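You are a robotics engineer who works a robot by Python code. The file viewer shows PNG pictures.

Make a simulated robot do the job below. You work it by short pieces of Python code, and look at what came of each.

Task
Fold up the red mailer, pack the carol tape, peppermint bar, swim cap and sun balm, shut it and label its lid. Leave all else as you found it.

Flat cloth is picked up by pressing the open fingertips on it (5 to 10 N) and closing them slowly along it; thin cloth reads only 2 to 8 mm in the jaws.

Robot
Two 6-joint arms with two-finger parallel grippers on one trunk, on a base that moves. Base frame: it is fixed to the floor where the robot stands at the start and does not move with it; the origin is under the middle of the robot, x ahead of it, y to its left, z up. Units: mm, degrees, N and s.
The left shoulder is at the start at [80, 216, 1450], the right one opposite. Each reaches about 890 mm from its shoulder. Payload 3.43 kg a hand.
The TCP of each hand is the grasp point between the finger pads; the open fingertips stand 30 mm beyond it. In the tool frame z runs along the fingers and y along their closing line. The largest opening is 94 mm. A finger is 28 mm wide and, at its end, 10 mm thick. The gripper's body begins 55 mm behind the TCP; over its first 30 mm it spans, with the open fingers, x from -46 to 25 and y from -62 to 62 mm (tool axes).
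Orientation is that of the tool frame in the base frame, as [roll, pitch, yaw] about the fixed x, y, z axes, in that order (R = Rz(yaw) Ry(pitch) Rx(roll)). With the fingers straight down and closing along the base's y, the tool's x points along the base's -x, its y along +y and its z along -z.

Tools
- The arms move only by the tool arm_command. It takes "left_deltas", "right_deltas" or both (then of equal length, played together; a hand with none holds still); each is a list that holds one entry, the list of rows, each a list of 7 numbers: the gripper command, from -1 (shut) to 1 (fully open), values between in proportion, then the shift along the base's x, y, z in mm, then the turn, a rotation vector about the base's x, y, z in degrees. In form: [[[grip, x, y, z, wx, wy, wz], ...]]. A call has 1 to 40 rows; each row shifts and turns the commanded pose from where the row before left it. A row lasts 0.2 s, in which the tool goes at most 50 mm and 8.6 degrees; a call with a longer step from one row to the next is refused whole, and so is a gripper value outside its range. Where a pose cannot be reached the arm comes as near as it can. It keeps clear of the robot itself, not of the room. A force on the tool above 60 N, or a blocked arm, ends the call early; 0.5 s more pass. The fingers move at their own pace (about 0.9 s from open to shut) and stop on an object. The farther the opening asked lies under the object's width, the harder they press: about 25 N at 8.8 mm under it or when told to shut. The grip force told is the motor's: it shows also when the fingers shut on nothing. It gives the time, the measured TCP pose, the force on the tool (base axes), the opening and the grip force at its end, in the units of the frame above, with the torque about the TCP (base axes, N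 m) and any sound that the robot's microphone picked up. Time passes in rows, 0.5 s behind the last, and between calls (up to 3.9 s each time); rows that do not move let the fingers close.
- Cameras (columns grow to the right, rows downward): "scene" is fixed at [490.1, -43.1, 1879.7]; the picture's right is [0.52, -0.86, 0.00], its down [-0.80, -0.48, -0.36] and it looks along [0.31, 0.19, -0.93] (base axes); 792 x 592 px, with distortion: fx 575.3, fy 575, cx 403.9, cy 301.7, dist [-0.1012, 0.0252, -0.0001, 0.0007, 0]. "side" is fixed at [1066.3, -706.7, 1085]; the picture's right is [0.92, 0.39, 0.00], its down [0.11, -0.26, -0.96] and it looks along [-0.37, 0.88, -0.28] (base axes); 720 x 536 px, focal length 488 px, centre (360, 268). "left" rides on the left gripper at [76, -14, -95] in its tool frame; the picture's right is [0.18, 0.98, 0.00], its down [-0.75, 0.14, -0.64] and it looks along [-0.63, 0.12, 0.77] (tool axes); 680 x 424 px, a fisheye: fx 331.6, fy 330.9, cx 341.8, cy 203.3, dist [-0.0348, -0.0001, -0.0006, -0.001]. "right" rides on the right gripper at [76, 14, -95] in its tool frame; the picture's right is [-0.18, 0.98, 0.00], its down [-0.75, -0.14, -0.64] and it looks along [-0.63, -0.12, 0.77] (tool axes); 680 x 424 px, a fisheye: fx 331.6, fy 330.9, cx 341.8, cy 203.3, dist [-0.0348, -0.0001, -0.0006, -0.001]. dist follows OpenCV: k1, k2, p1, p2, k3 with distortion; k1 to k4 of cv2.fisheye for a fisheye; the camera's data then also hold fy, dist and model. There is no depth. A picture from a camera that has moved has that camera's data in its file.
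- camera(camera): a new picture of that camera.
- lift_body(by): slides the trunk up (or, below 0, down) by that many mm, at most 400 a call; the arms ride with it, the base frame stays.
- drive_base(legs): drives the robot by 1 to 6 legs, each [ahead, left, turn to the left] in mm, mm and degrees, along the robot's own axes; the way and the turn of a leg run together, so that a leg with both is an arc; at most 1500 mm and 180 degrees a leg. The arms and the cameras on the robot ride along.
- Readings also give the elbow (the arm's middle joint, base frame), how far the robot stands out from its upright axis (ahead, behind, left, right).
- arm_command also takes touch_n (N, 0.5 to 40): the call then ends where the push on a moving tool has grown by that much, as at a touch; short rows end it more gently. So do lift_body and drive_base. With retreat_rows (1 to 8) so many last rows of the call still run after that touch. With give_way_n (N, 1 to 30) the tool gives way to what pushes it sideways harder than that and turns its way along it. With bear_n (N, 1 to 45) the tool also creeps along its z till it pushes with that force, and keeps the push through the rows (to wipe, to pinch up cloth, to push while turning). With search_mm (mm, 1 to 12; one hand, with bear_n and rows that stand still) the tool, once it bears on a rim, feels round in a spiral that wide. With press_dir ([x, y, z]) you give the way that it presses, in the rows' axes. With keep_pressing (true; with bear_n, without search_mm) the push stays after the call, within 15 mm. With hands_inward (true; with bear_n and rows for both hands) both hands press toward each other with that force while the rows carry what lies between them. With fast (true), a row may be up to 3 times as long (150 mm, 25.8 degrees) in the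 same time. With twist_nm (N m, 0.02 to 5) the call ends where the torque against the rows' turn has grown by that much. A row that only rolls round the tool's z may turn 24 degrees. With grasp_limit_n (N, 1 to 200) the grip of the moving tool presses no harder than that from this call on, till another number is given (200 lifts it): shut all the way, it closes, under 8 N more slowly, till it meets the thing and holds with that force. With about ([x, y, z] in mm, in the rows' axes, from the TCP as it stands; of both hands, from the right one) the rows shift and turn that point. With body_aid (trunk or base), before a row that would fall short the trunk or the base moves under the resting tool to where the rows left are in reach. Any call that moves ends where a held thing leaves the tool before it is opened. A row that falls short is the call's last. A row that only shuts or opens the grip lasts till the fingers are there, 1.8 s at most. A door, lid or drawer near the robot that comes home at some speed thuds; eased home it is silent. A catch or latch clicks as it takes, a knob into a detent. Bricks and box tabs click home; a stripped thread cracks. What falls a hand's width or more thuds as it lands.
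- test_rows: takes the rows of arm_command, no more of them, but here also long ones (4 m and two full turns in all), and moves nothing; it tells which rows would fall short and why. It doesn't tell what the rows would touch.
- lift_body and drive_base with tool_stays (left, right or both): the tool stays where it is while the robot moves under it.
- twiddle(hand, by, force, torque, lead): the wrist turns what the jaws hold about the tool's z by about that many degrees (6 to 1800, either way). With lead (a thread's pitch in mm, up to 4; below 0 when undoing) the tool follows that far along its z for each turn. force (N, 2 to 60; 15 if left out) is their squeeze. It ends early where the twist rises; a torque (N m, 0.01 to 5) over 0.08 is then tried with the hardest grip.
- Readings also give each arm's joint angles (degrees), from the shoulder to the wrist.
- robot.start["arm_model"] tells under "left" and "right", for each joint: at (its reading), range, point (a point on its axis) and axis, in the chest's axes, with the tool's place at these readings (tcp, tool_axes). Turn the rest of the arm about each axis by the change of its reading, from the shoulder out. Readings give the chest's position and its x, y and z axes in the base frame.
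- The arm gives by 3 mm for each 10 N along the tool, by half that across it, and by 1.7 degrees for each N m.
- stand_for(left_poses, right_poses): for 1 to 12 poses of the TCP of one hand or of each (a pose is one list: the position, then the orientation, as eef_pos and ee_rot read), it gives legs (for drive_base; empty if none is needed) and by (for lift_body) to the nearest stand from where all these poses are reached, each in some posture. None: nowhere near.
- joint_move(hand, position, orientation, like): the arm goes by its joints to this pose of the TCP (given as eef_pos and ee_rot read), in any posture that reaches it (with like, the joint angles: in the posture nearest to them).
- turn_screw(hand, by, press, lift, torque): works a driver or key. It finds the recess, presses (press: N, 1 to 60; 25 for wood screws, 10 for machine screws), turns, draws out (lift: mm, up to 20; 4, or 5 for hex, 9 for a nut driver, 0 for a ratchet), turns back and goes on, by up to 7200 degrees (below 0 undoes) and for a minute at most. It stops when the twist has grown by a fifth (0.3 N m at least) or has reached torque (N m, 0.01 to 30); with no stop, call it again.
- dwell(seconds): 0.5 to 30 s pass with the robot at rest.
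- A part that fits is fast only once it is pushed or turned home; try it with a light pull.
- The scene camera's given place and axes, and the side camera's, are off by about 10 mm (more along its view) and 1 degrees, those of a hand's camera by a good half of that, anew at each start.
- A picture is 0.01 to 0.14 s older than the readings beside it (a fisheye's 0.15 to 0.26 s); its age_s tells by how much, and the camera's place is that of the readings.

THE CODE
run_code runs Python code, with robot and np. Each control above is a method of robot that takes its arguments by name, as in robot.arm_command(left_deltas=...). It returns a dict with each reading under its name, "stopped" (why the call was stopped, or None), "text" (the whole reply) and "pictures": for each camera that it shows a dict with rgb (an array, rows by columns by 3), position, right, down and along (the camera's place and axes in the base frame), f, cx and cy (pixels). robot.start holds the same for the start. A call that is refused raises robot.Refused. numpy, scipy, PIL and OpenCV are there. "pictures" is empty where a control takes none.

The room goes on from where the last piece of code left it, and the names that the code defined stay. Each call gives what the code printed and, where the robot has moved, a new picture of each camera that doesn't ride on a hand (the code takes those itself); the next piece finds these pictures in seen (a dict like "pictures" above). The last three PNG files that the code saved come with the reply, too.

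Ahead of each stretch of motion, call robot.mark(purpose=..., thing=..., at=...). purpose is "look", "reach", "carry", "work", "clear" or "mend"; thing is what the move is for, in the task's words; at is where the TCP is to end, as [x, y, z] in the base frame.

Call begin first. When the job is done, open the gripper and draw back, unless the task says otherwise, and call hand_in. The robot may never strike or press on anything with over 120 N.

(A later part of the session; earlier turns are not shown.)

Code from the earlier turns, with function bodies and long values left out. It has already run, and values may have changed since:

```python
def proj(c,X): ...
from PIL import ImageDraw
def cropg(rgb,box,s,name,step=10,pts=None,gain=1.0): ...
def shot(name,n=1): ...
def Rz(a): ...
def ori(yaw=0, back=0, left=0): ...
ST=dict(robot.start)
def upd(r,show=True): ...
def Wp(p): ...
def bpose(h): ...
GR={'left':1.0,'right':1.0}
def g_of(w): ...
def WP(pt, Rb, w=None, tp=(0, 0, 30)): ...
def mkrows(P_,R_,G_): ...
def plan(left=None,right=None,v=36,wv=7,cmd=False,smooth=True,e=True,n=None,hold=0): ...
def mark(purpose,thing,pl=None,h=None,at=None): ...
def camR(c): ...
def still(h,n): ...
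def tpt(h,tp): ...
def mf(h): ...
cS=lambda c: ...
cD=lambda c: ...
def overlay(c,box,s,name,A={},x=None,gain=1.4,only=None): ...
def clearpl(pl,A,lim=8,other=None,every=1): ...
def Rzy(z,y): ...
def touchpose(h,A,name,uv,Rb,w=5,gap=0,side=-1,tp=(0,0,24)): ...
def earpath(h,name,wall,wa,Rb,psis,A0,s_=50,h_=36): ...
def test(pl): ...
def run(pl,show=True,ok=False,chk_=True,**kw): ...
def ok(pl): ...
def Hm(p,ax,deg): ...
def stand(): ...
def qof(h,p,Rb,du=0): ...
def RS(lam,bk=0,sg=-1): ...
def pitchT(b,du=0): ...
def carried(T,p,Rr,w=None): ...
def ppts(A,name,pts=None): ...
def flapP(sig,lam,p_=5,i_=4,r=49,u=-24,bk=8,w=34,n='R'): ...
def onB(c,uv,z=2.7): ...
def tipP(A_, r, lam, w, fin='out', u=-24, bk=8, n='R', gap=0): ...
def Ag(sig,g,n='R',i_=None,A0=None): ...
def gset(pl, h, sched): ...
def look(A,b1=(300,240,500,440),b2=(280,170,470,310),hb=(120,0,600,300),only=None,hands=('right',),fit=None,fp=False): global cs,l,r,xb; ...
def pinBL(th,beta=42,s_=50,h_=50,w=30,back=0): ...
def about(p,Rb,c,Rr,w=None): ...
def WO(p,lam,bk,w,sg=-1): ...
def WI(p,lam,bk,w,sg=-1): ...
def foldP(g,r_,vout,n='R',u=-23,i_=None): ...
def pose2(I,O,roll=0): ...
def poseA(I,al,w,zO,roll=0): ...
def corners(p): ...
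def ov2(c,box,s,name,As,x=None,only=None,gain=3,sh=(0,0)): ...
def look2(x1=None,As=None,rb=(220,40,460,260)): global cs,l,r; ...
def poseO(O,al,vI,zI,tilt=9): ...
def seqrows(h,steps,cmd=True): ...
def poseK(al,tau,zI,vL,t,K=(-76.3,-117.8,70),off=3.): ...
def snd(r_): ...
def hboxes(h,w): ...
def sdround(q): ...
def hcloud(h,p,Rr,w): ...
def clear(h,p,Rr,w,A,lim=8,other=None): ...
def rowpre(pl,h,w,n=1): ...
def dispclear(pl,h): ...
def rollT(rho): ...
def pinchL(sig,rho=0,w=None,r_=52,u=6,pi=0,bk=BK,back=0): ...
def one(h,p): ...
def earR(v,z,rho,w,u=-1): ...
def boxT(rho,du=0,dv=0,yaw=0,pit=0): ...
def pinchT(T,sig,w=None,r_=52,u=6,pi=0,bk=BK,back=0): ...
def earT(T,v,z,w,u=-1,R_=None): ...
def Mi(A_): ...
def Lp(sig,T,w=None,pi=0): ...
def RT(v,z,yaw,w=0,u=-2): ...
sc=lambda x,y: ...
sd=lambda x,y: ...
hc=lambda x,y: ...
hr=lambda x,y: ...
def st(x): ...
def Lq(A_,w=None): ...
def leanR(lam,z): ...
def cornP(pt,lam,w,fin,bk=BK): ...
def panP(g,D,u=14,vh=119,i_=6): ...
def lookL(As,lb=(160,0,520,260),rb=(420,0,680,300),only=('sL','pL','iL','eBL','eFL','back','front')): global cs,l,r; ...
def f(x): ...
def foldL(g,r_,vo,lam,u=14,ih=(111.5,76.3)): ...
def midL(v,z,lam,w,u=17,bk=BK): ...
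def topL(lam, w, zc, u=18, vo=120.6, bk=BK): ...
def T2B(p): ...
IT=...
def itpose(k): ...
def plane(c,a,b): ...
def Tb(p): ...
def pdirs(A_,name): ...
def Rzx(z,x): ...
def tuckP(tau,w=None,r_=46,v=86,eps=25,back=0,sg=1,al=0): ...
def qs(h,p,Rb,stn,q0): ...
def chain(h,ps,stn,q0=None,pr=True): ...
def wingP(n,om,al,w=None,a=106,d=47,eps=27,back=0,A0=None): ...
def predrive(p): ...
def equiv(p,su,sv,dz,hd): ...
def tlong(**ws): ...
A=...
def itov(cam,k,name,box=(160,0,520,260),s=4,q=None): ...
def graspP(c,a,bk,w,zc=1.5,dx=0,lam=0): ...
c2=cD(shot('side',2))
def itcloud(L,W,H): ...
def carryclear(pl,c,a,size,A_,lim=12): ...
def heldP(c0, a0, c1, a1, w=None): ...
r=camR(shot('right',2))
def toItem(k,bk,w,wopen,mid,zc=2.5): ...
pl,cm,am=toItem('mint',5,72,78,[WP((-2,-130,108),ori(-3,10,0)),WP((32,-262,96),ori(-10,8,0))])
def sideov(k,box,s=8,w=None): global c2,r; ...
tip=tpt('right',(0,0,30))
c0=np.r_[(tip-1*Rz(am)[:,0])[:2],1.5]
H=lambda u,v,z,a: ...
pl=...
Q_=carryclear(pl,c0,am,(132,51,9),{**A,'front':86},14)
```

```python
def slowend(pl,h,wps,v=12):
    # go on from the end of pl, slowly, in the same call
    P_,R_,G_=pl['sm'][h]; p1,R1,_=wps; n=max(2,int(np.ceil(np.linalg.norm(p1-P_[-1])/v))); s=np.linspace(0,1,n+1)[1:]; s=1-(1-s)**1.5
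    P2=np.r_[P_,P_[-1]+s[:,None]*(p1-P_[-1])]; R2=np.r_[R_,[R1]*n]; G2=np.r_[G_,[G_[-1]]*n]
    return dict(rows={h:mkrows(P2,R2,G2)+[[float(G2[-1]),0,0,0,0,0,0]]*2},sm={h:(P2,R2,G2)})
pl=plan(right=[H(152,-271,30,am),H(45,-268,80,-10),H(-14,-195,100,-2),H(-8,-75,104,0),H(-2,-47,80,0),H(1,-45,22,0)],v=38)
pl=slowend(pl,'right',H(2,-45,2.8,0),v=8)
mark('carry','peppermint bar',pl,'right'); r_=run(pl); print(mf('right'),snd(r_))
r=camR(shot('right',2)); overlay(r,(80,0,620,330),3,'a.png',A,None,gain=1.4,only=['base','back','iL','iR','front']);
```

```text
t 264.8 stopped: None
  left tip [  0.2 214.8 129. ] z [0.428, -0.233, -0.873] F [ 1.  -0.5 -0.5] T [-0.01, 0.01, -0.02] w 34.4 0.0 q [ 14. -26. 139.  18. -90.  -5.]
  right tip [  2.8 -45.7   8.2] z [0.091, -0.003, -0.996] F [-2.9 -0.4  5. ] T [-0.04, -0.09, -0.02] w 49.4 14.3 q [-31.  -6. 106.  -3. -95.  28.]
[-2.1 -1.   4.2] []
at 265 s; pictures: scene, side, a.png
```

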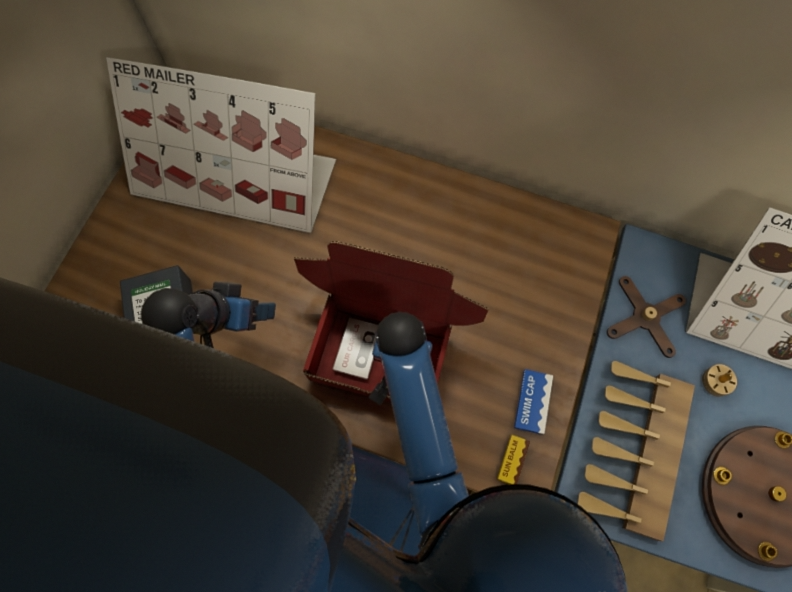

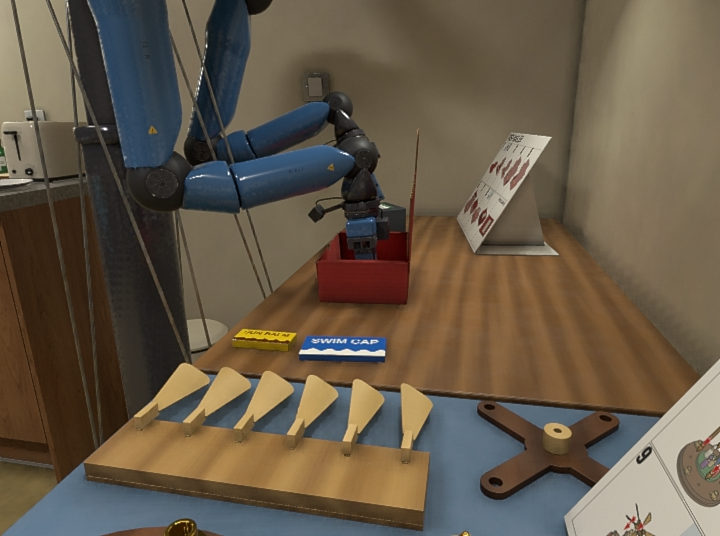

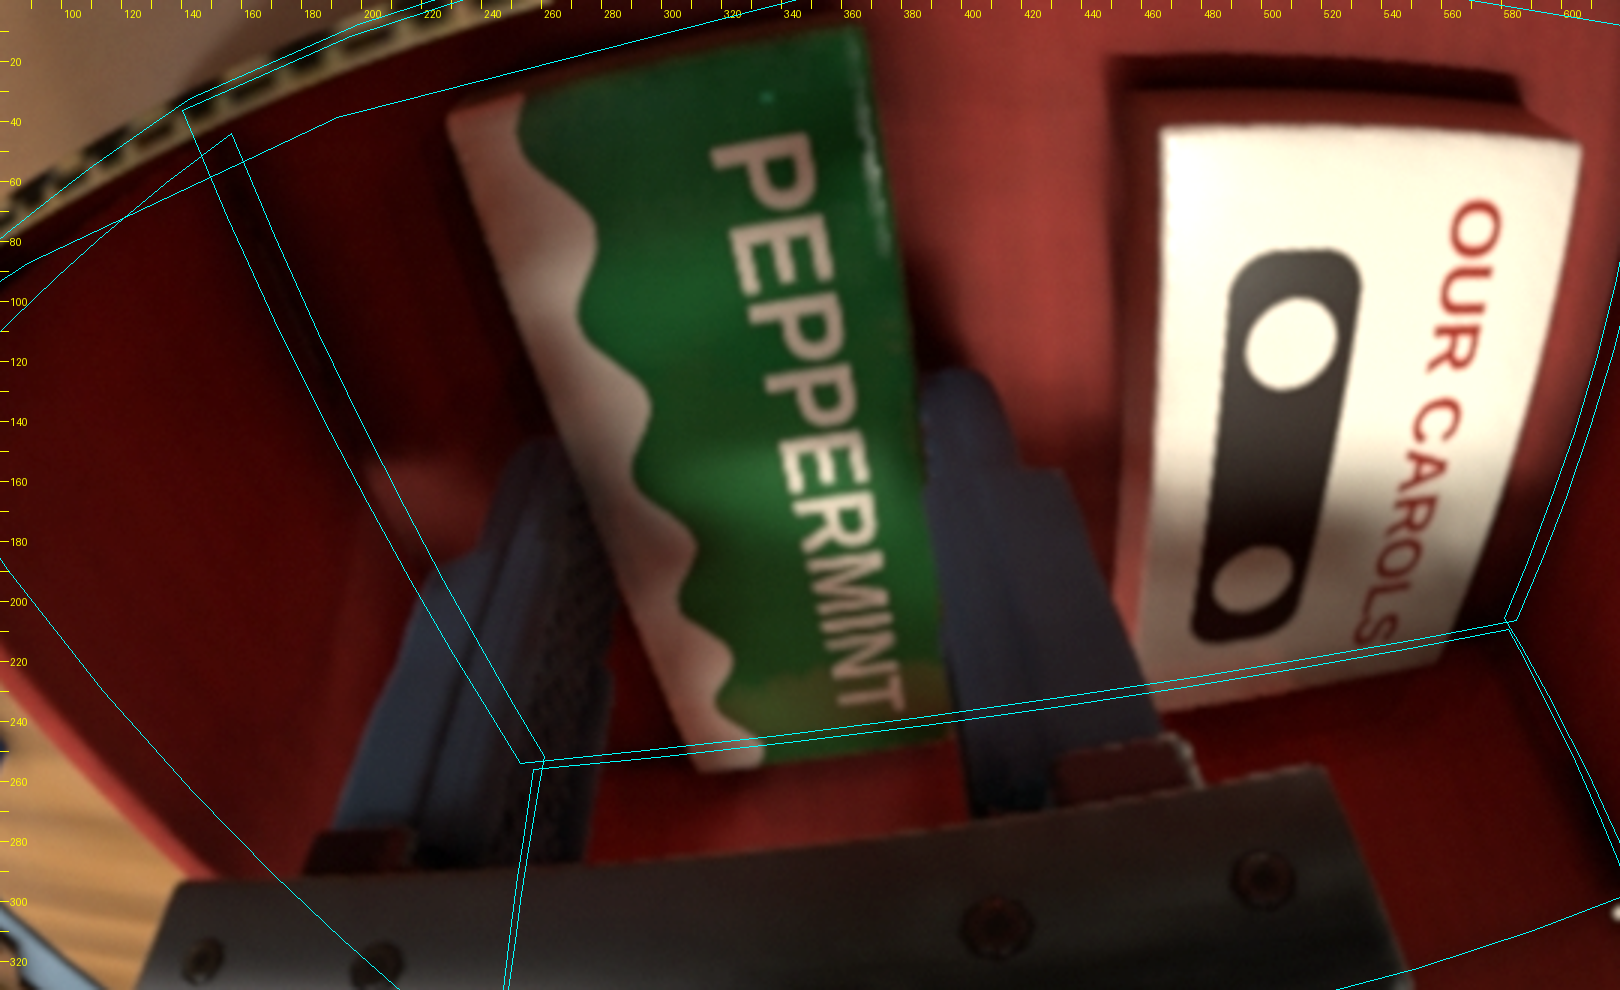

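```python
def toItem(k,bk,w,wopen,mid,zc=2.5,top=None):
    c,a,_,_=itpose(k); g=graspP(c,a,bk,w,zc); pm_,Rm_=bpose('right'); t=tpt('right',(0,0,30))
    wps=[WP((t[0]-1,t[1],t[2]+28),Rm_,wopen),WP(top or (t[0]-2,t[1]-8,90),ori(0,8,0),wopen)]+mid+[(g[0]+(-2,6,38),g[1],w),g]
    pl=plan(right=wps,v=42,cmd=True,hold=2); n=len(pl['rows']['right'])
    pl=rowpre(gset(pl,'right',[(0,wopen),(n//2-1,w)]),'right',wopen,1); return pl,c,a
pl,cc,ac=toItem('cap',5,76,62,[WP((-2,-130,106),ori(0,8,0)),WP((-6,-230,92),ori(1,7,0))],zc=1.8)
print(len(pl['rows']['right']),ok(pl)); clearpl(pl,A,15)
mark('reach','swim cap',pl,'right'); r_=run(pl); print(mf('right'),tpt('right',(14,0,30)),bpose('right')[0]-pl['sm']['right'][0][-1])
sideov('cap',(280,285,410,380))
```

```text
14 True
right 0 [  3. -45.   5.] [(1, 'tip+', 'base'), (4, 'tip+', 'table')]
right 1 [  3. -45.   5.] [(1, 'tip+', 'base'), (4, 'tip+', 'table')]
right 12 [  -5. -308.    3.] [(2, 'tip+', 'table')]
t 268.9 stopped: None
  left tip [  0.6 214.3 128.3] z [0.428, -0.233, -0.873] F [ 0.5  0.4 -0.3] T [-0.0, 0.03, 0.02] w 34.4 0.1 q [ 14. -26. 139.  18. -90.  -5.]
  right tip [  -5.  -309.4    2.7] z [0.08, 0.001, -0.997] F [0.6 0.9 0.1] T [0.01, -0.0, -0.02] w 76.3 0.0 q [ 19. -10. 109.   2. -95. -24.]
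[ 0.4 -0.1 -0.3] [ -19.  -309.9    1.6] [ 0.6 -1.  -0.3]
at 269 s; pictures: scene, side, a.png, b.png, c.png
```

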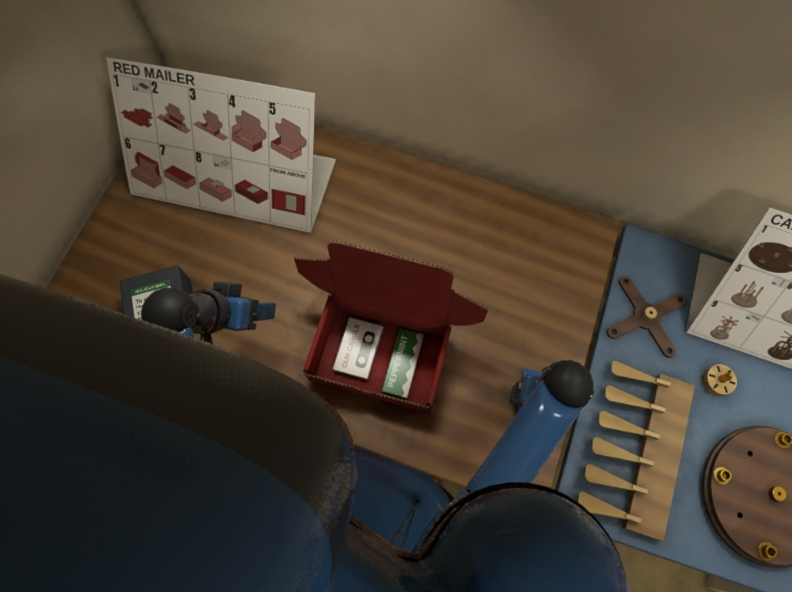

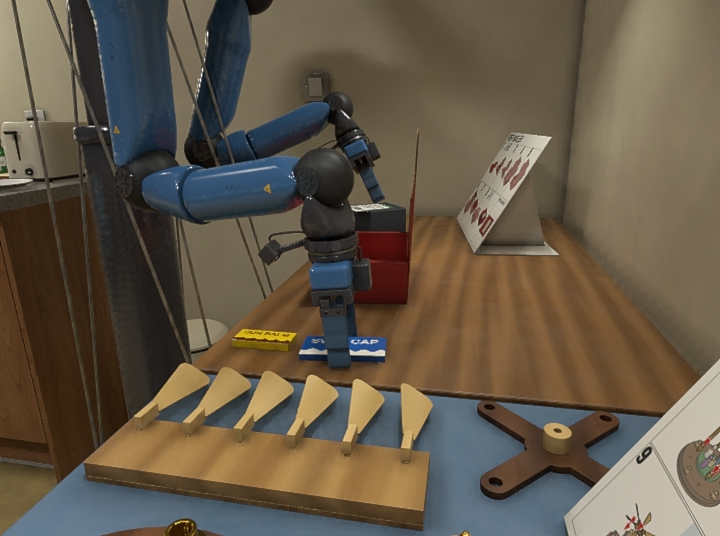

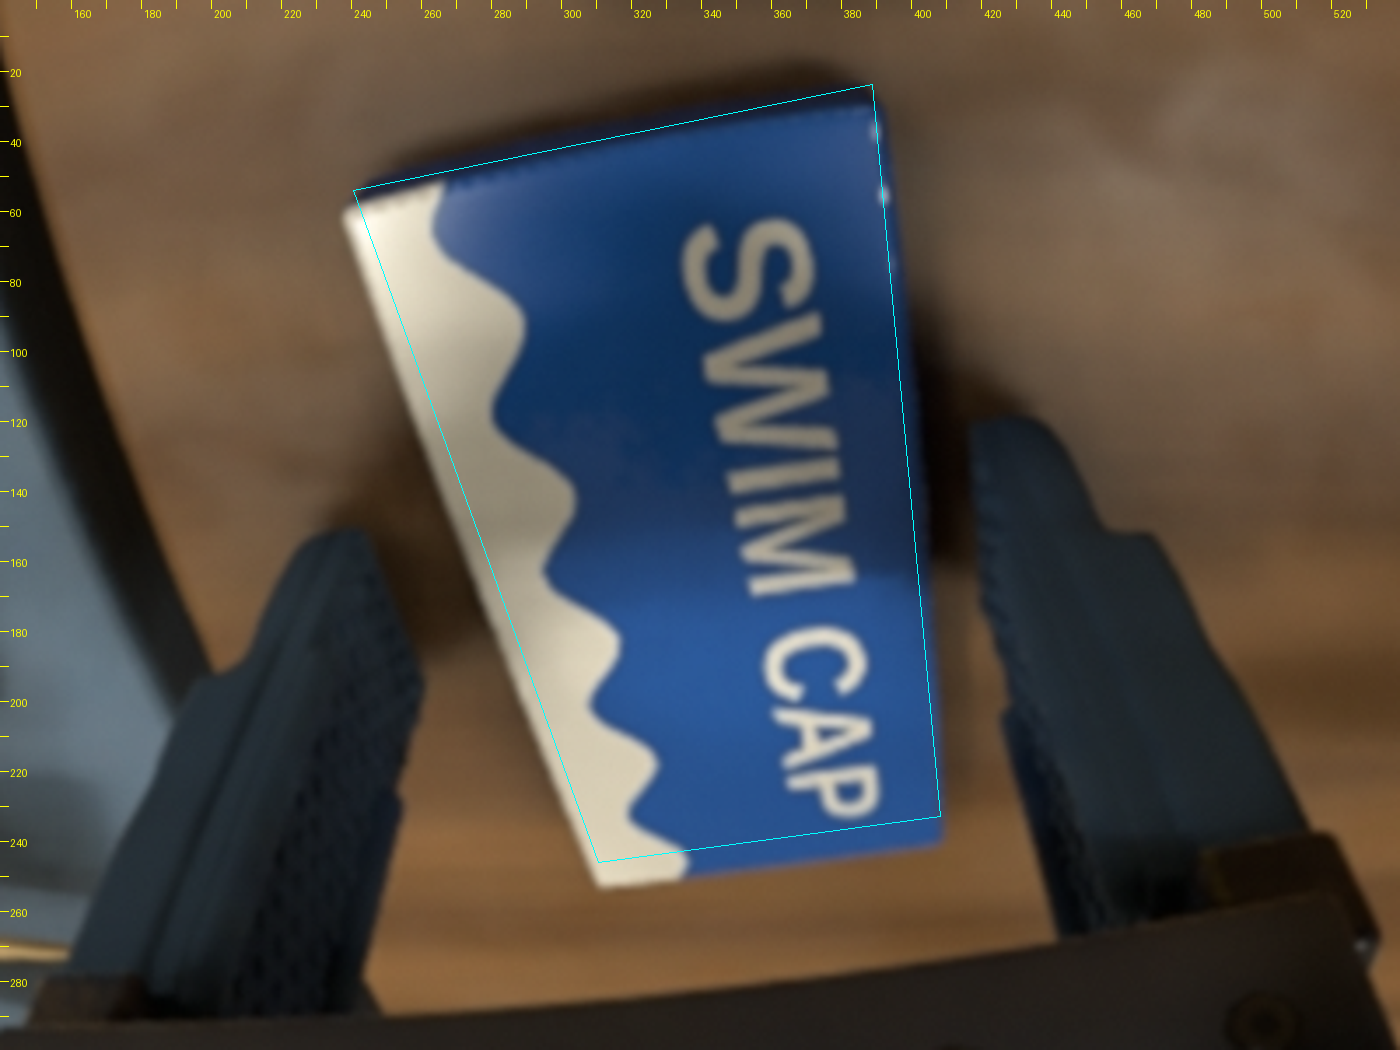

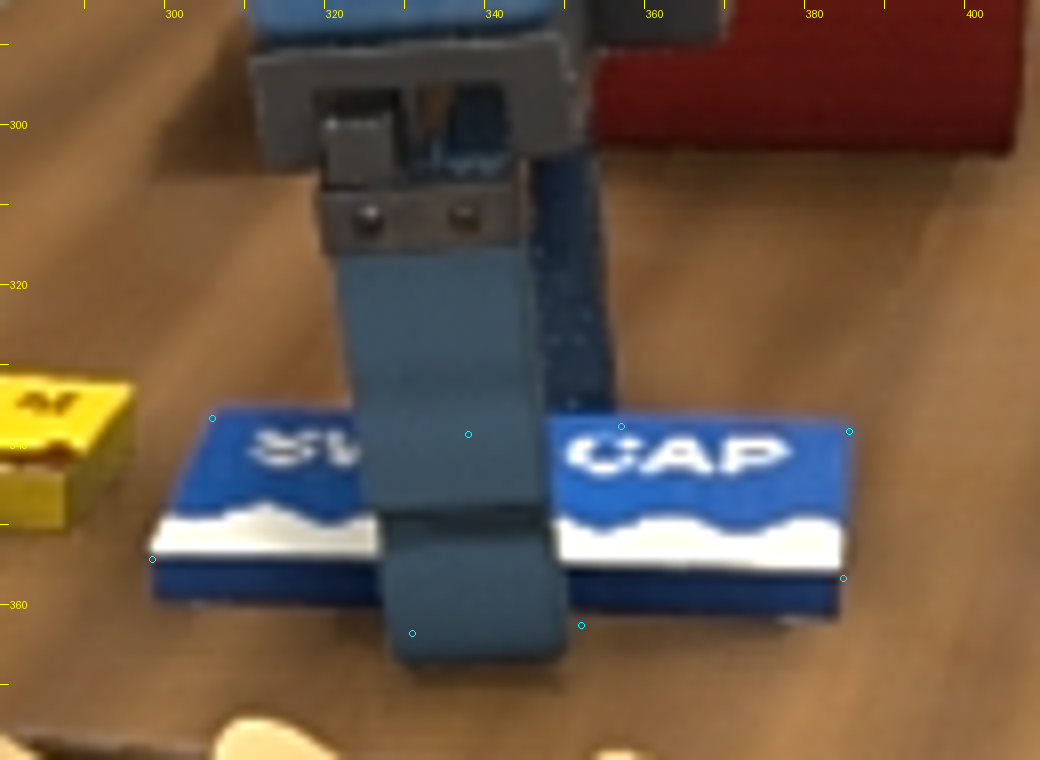

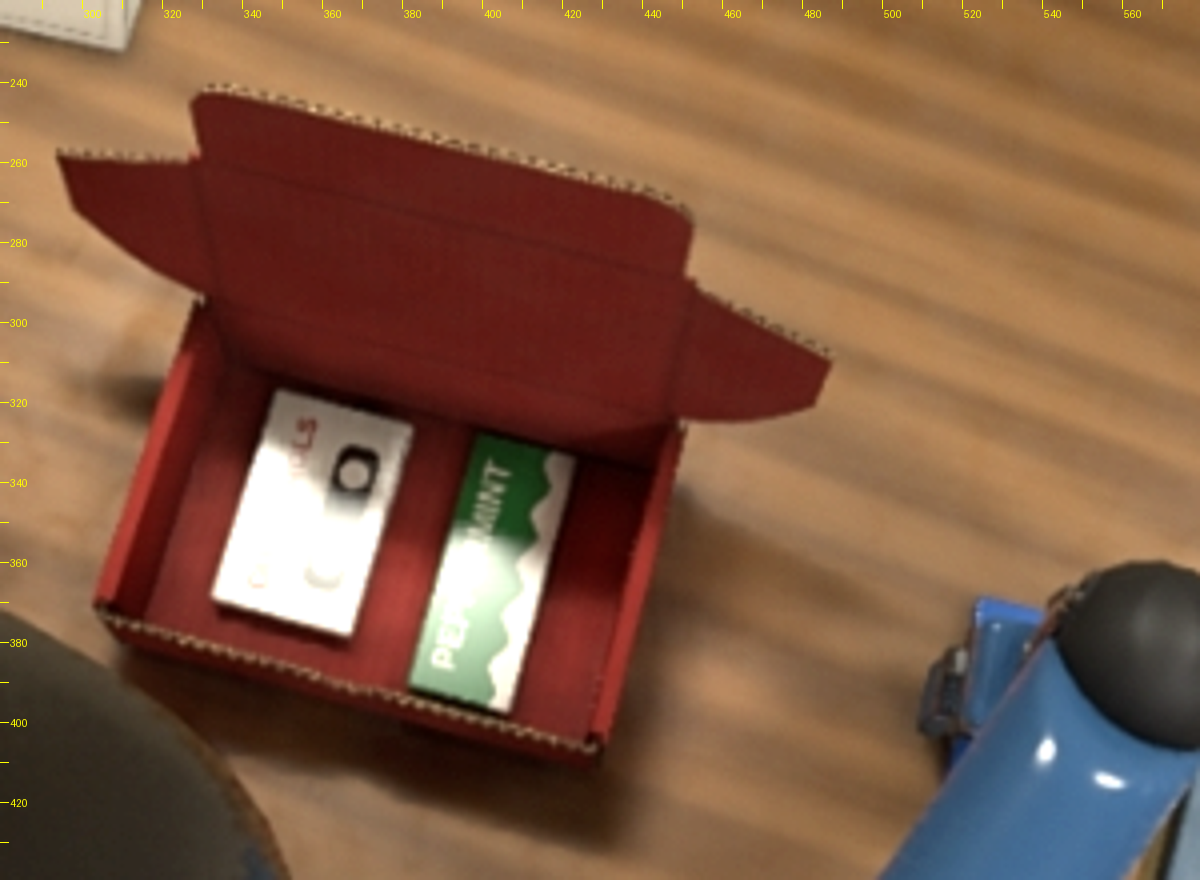

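```python
import inspect
print(bpose('right'),GR,cc,ac)
```

```text
(array([  -7.5, -309.4,   32.6]), array([[-1. , -0. ,  0.1],
       [-0. ,  1. ,  0. ],
       [-0.1, -0. , -1. ]])) {'left': -0.276595744680851, 'right': 0.6170212765957446} [  -6.7 -308.4    0. ] 1.8508087341305703
at 269 s; pictures: none, as the robot has not moved
```

```python
sideov('cap',(330,270,470,370))
```

```text
at 269 s; pictures: a.png, b.png, c.png
```

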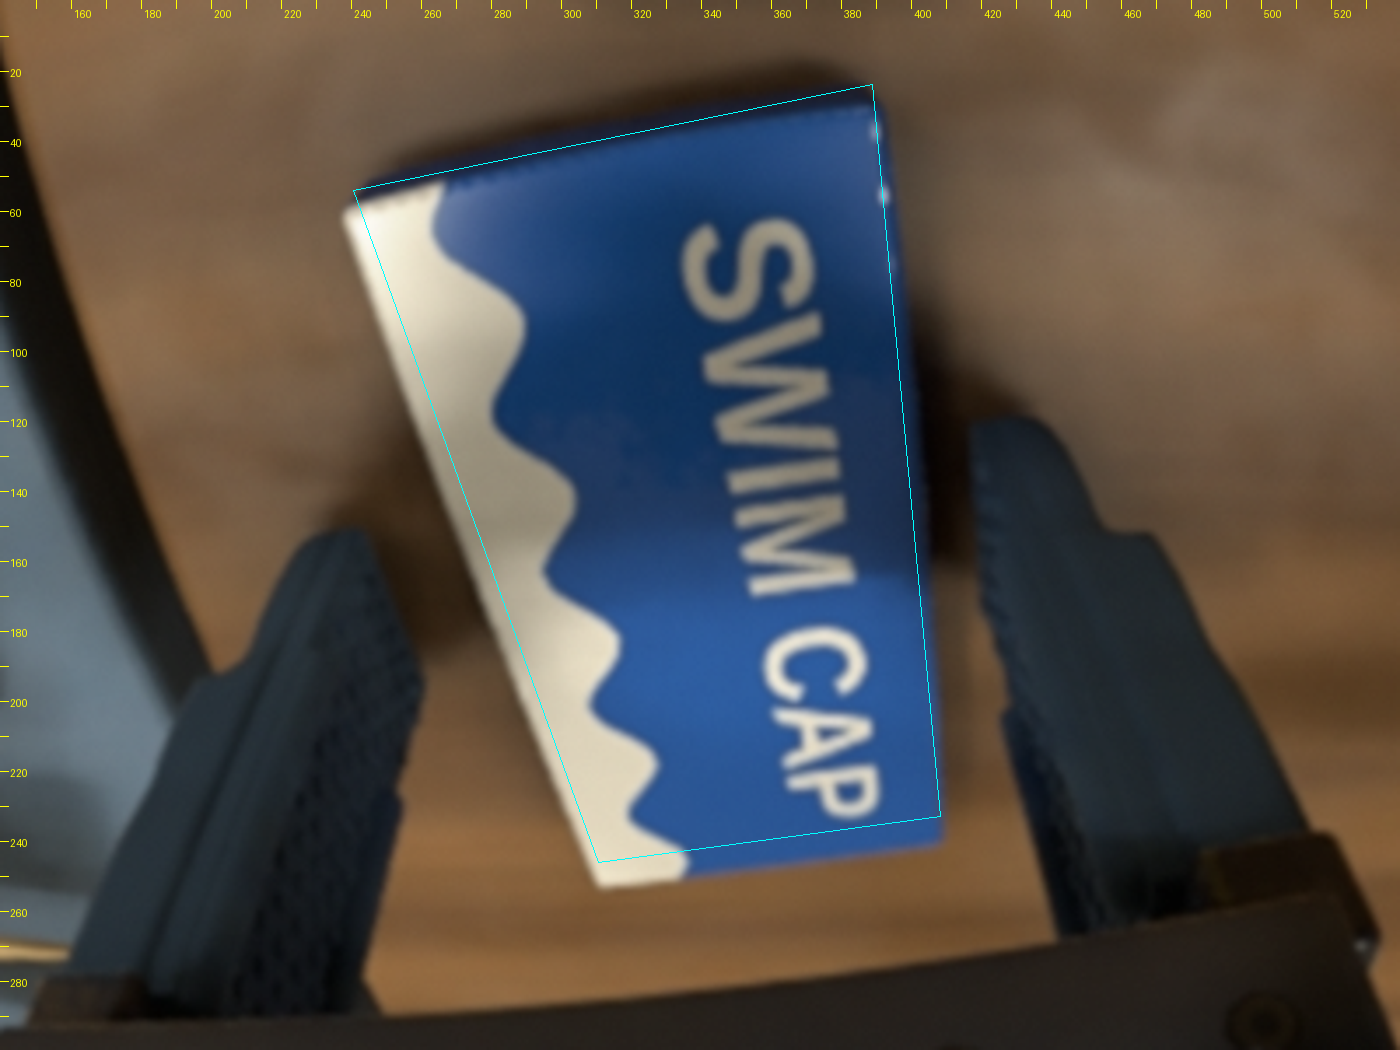

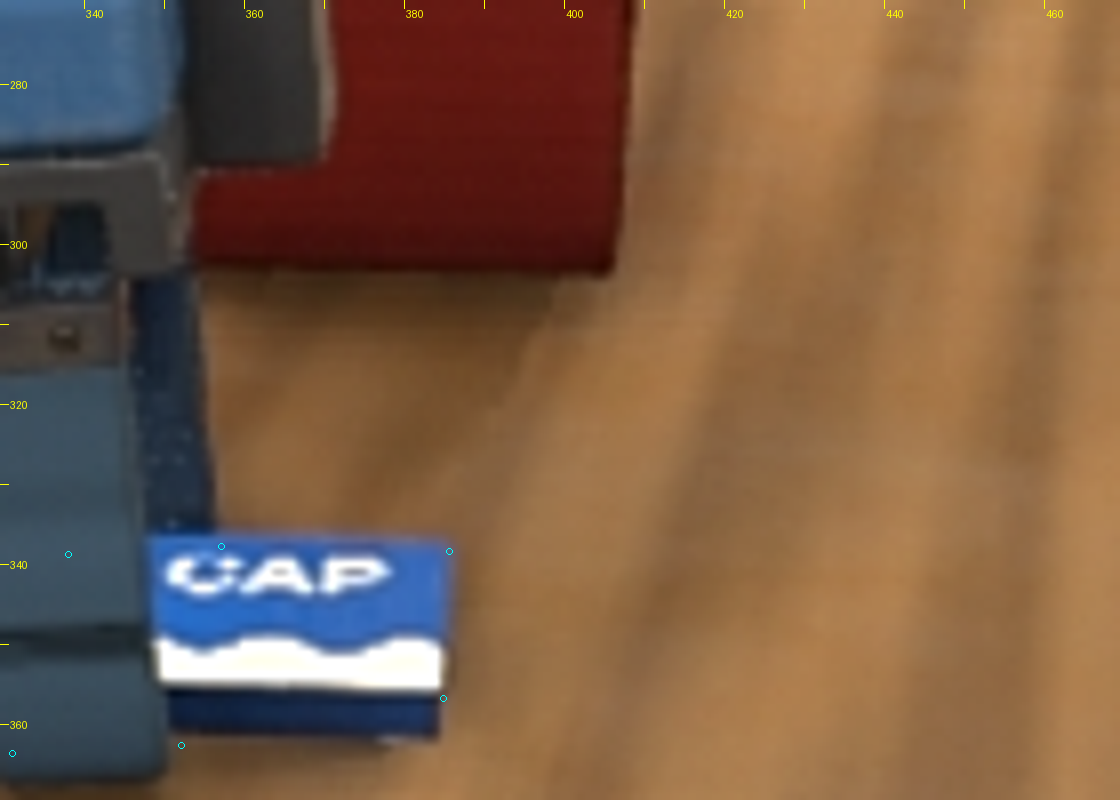

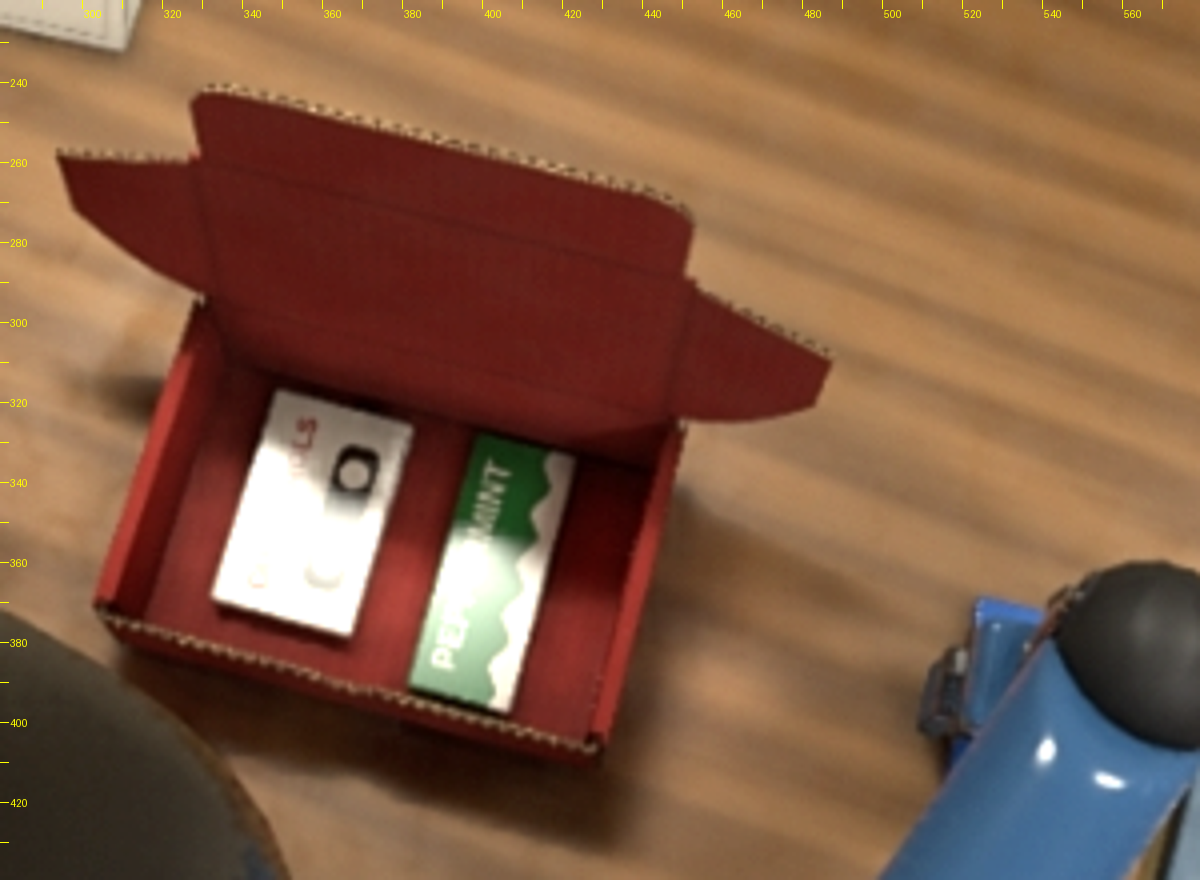

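```python
A={**A,'front':87.,'tuck':0.,'wL':0.,'wR':0.}
mark('reach','swim cap',at=bpose('right')[0])
GR['right']=g_of(50); r_=upd(robot.arm_command(right_deltas=[still('right',3)]))
print(ST['right_grip_width'],tpt('right',(0,0,30)))
c0=np.array([cc[0],tpt('right',(0,0,30))[1],0.]); a0=ac
wps=[heldP(c0,a0,c0+(0,2,35),a0),heldP(c0,a0,(-8,-235,98),1),heldP(c0,a0,(-8,-120,108),0),heldP(c0,a0,(-5,10,100),0),heldP(c0,a0,(1,42,62),0),heldP(c0,a0,(3,45,32),0)]
pl=plan(right=wps,v=42,cmd=True); pl=slowend(pl,'right',heldP(c0,a0,(3,45,17.5),0),v=8)
print(len(pl['rows']['right']),ok(pl)); clearpl(pl,A,10); q_=carryclear(pl,c0,a0,(116,56,8),A)
```

```text
t 270.2 stopped: None
  left tip [  0.6 214.4 128.3] z [0.428, -0.233, -0.873] F [ 0.2 -0.3 -0.7] T [-0.02, -0.03, 0.02] w 34.4 0.0 q [ 14. -26. 139.  18. -90.  -5.]
  right tip [  -5.  -309.4    2.5] z [0.08, 0.001, -0.997] F [-1.1 -0.1  0.6] T [-0.0, 0.02, -0.02] w 55.4 14.0 q [ 19. -10. 109.   2. -95. -24.]
55.4 [  -5.  -309.4    2.5]
17 True
right 0 [  -5. -308.    3.] [(2, 'tip+', 'table')]
at 270 s; pictures: scene, side
```

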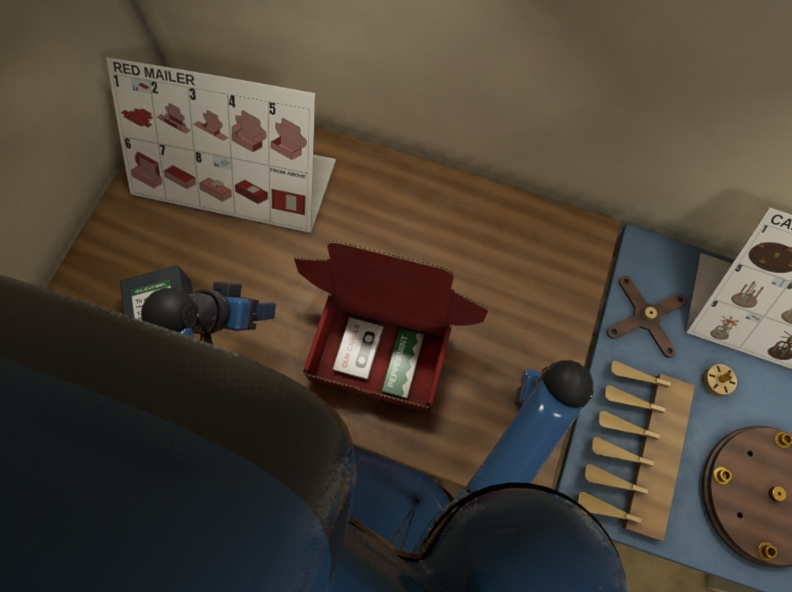

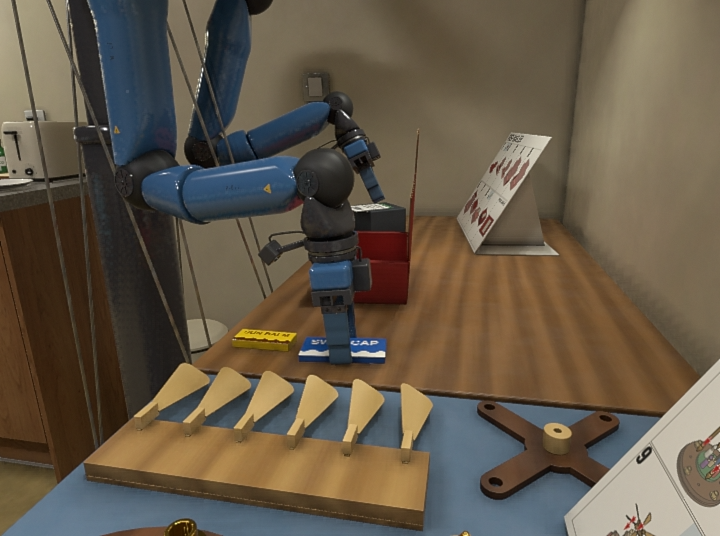

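```python
mark('carry','swim cap',pl); r_=run(pl); print(mf('right'),snd(r_))
r=camR(shot('right',2)); cropg(r['rgb'],(120,0,600,330),3,'a.png',gain=1.5); cropg(shot('scene',2)['rgb'],(280,220,580,440),4,'c.png',gain=1.6)
```

```text
t 273.7 stopped: None
  left tip [  0.4 214.4 128.3] z [0.429, -0.235, -0.872] F [-0.1  0.3  0.4] T [-0.03, -0.0, -0.03] w 34.4 0.1 q [ 14. -26. 139.  18. -90.  -5.]
  right tip [ 5.1 42.6 22.7] z [0.082, -0.001, -0.997] F [-1.  -0.   3.6] T [-0.0, -0.01, -0.01] w 55.4 14.4 q [-43.   3.  99.  -3. -98.  40.]
[-0.   0.3  4.1] []
at 274 s; pictures: scene, side, a.png, c.png
```

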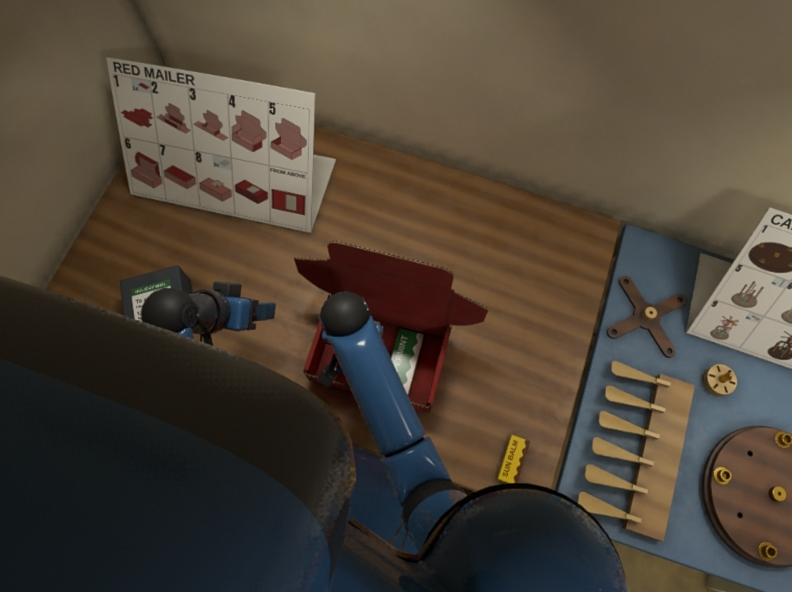

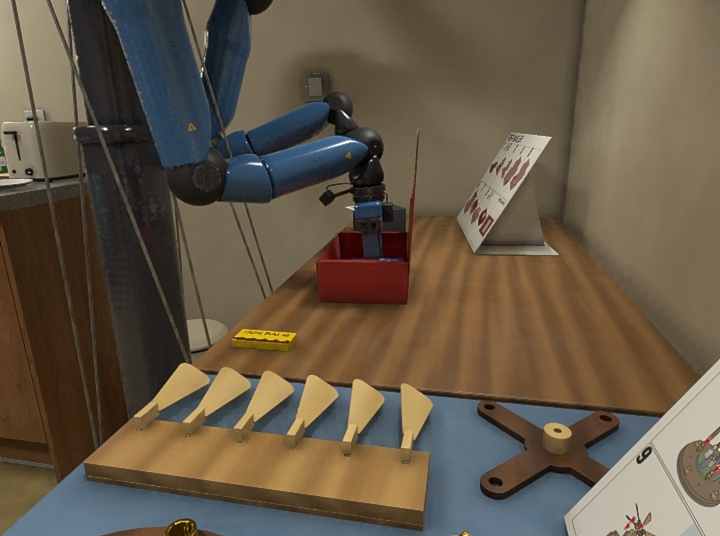

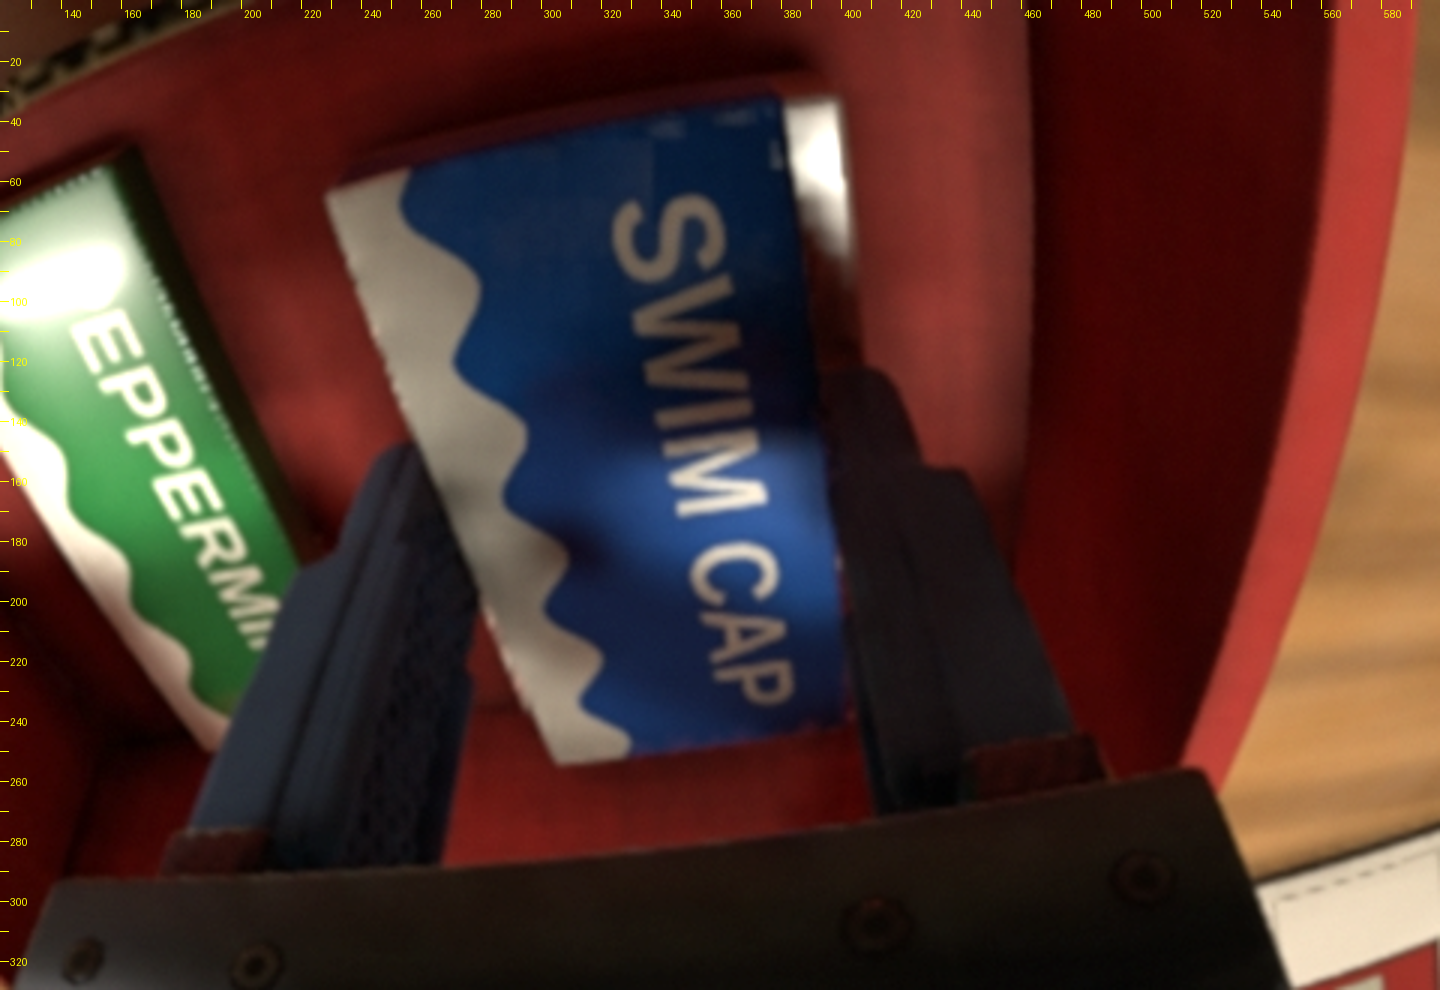

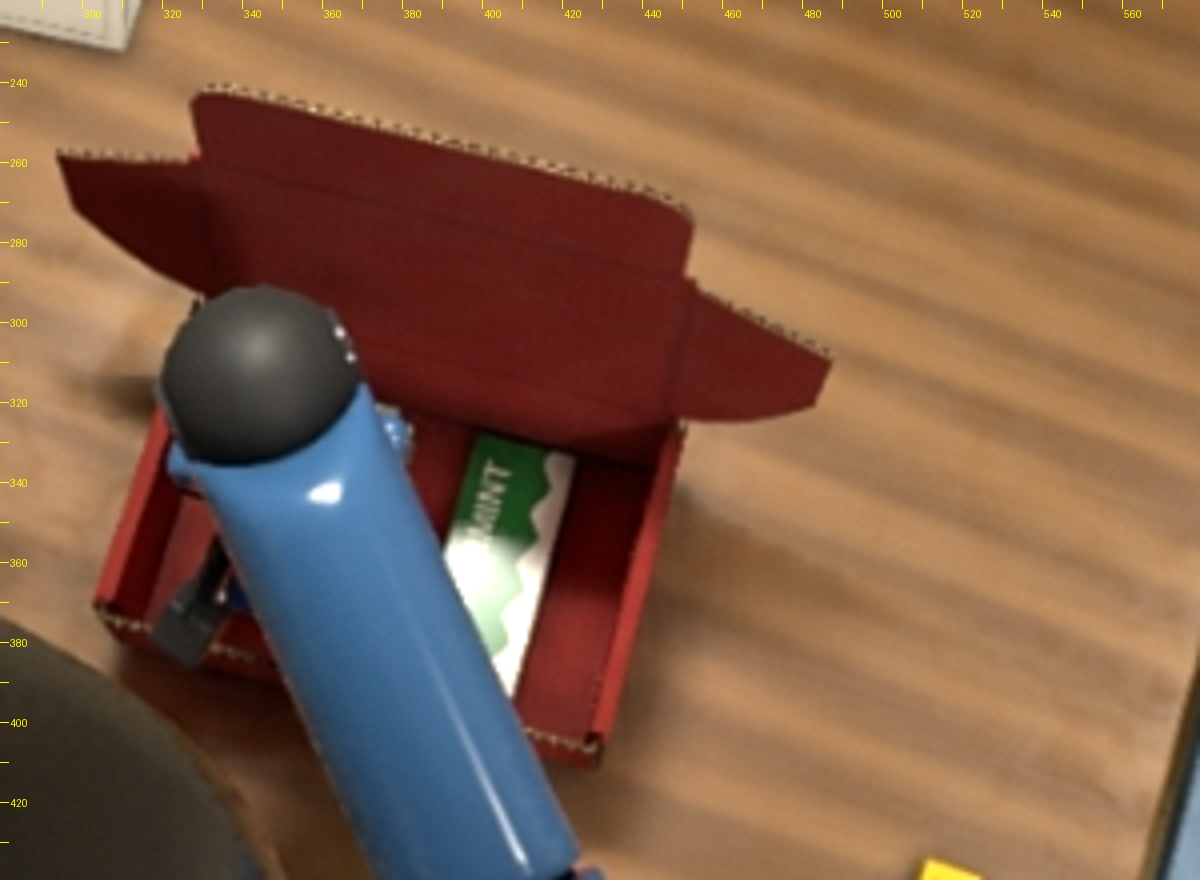

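```python
c1=cS(shot('scene',3)); c2=cD(shot('side',3))
itov(c1,'balm','a.png',(480,420,550,495),10); itov(c2,'balm','b.png',(215,315,315,365),10)
c,a,L_,W_=itpose('balm'); print(c,a,L_,W_)
for bk in (5,8,12):
    pl,c,a=toItem('balm',bk,56,66,[WP((-30,-110,108),ori(-2,8,0)),WP((-100,-245,92),ori(-5,bk,0))],zc=1.8)
    print(bk,len(pl['rows']['right']),ok(pl),qof('right',pl['sm']['right'][0][-1],pl['sm']['right'][1][-1]))
clearpl(pl,A,10)
```

```text
[-124.2 -292.8    0. ] -5.893209305280512 85.51315688243531 35.503520952153416
    right hand would fall short: row 12, 13, 14, 15 (row 12: the arm would meet the robot's body; short by 5.0 mm and 0.0 degrees; no clear posture reache
5 17 False (array([ 28., -28., 122.,   2., -90., -25.]), 0)
    right hand would fall short: row 12, 13, 14, 15 (row 12: the arm would meet the robot's body; short by 13.0 mm and 0.0 degrees; no clear posture reach
8 17 False (array([ 30., -30., 123.,   4., -86., -26.]), 0)
    right hand would fall short: row 12, 13, 14 (row 12: the arm would meet the robot's body; short by 23.0 mm and 0.0 degrees; no clear posture reaches t
12 17 False (array([ 32., -32., 124.,   6., -81., -29.]), 0)
right 15 [-121. -293.    5.] [(2, 'tip+', 'table')]
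at 274 s; pictures: scene, side, a.png, b.png
```

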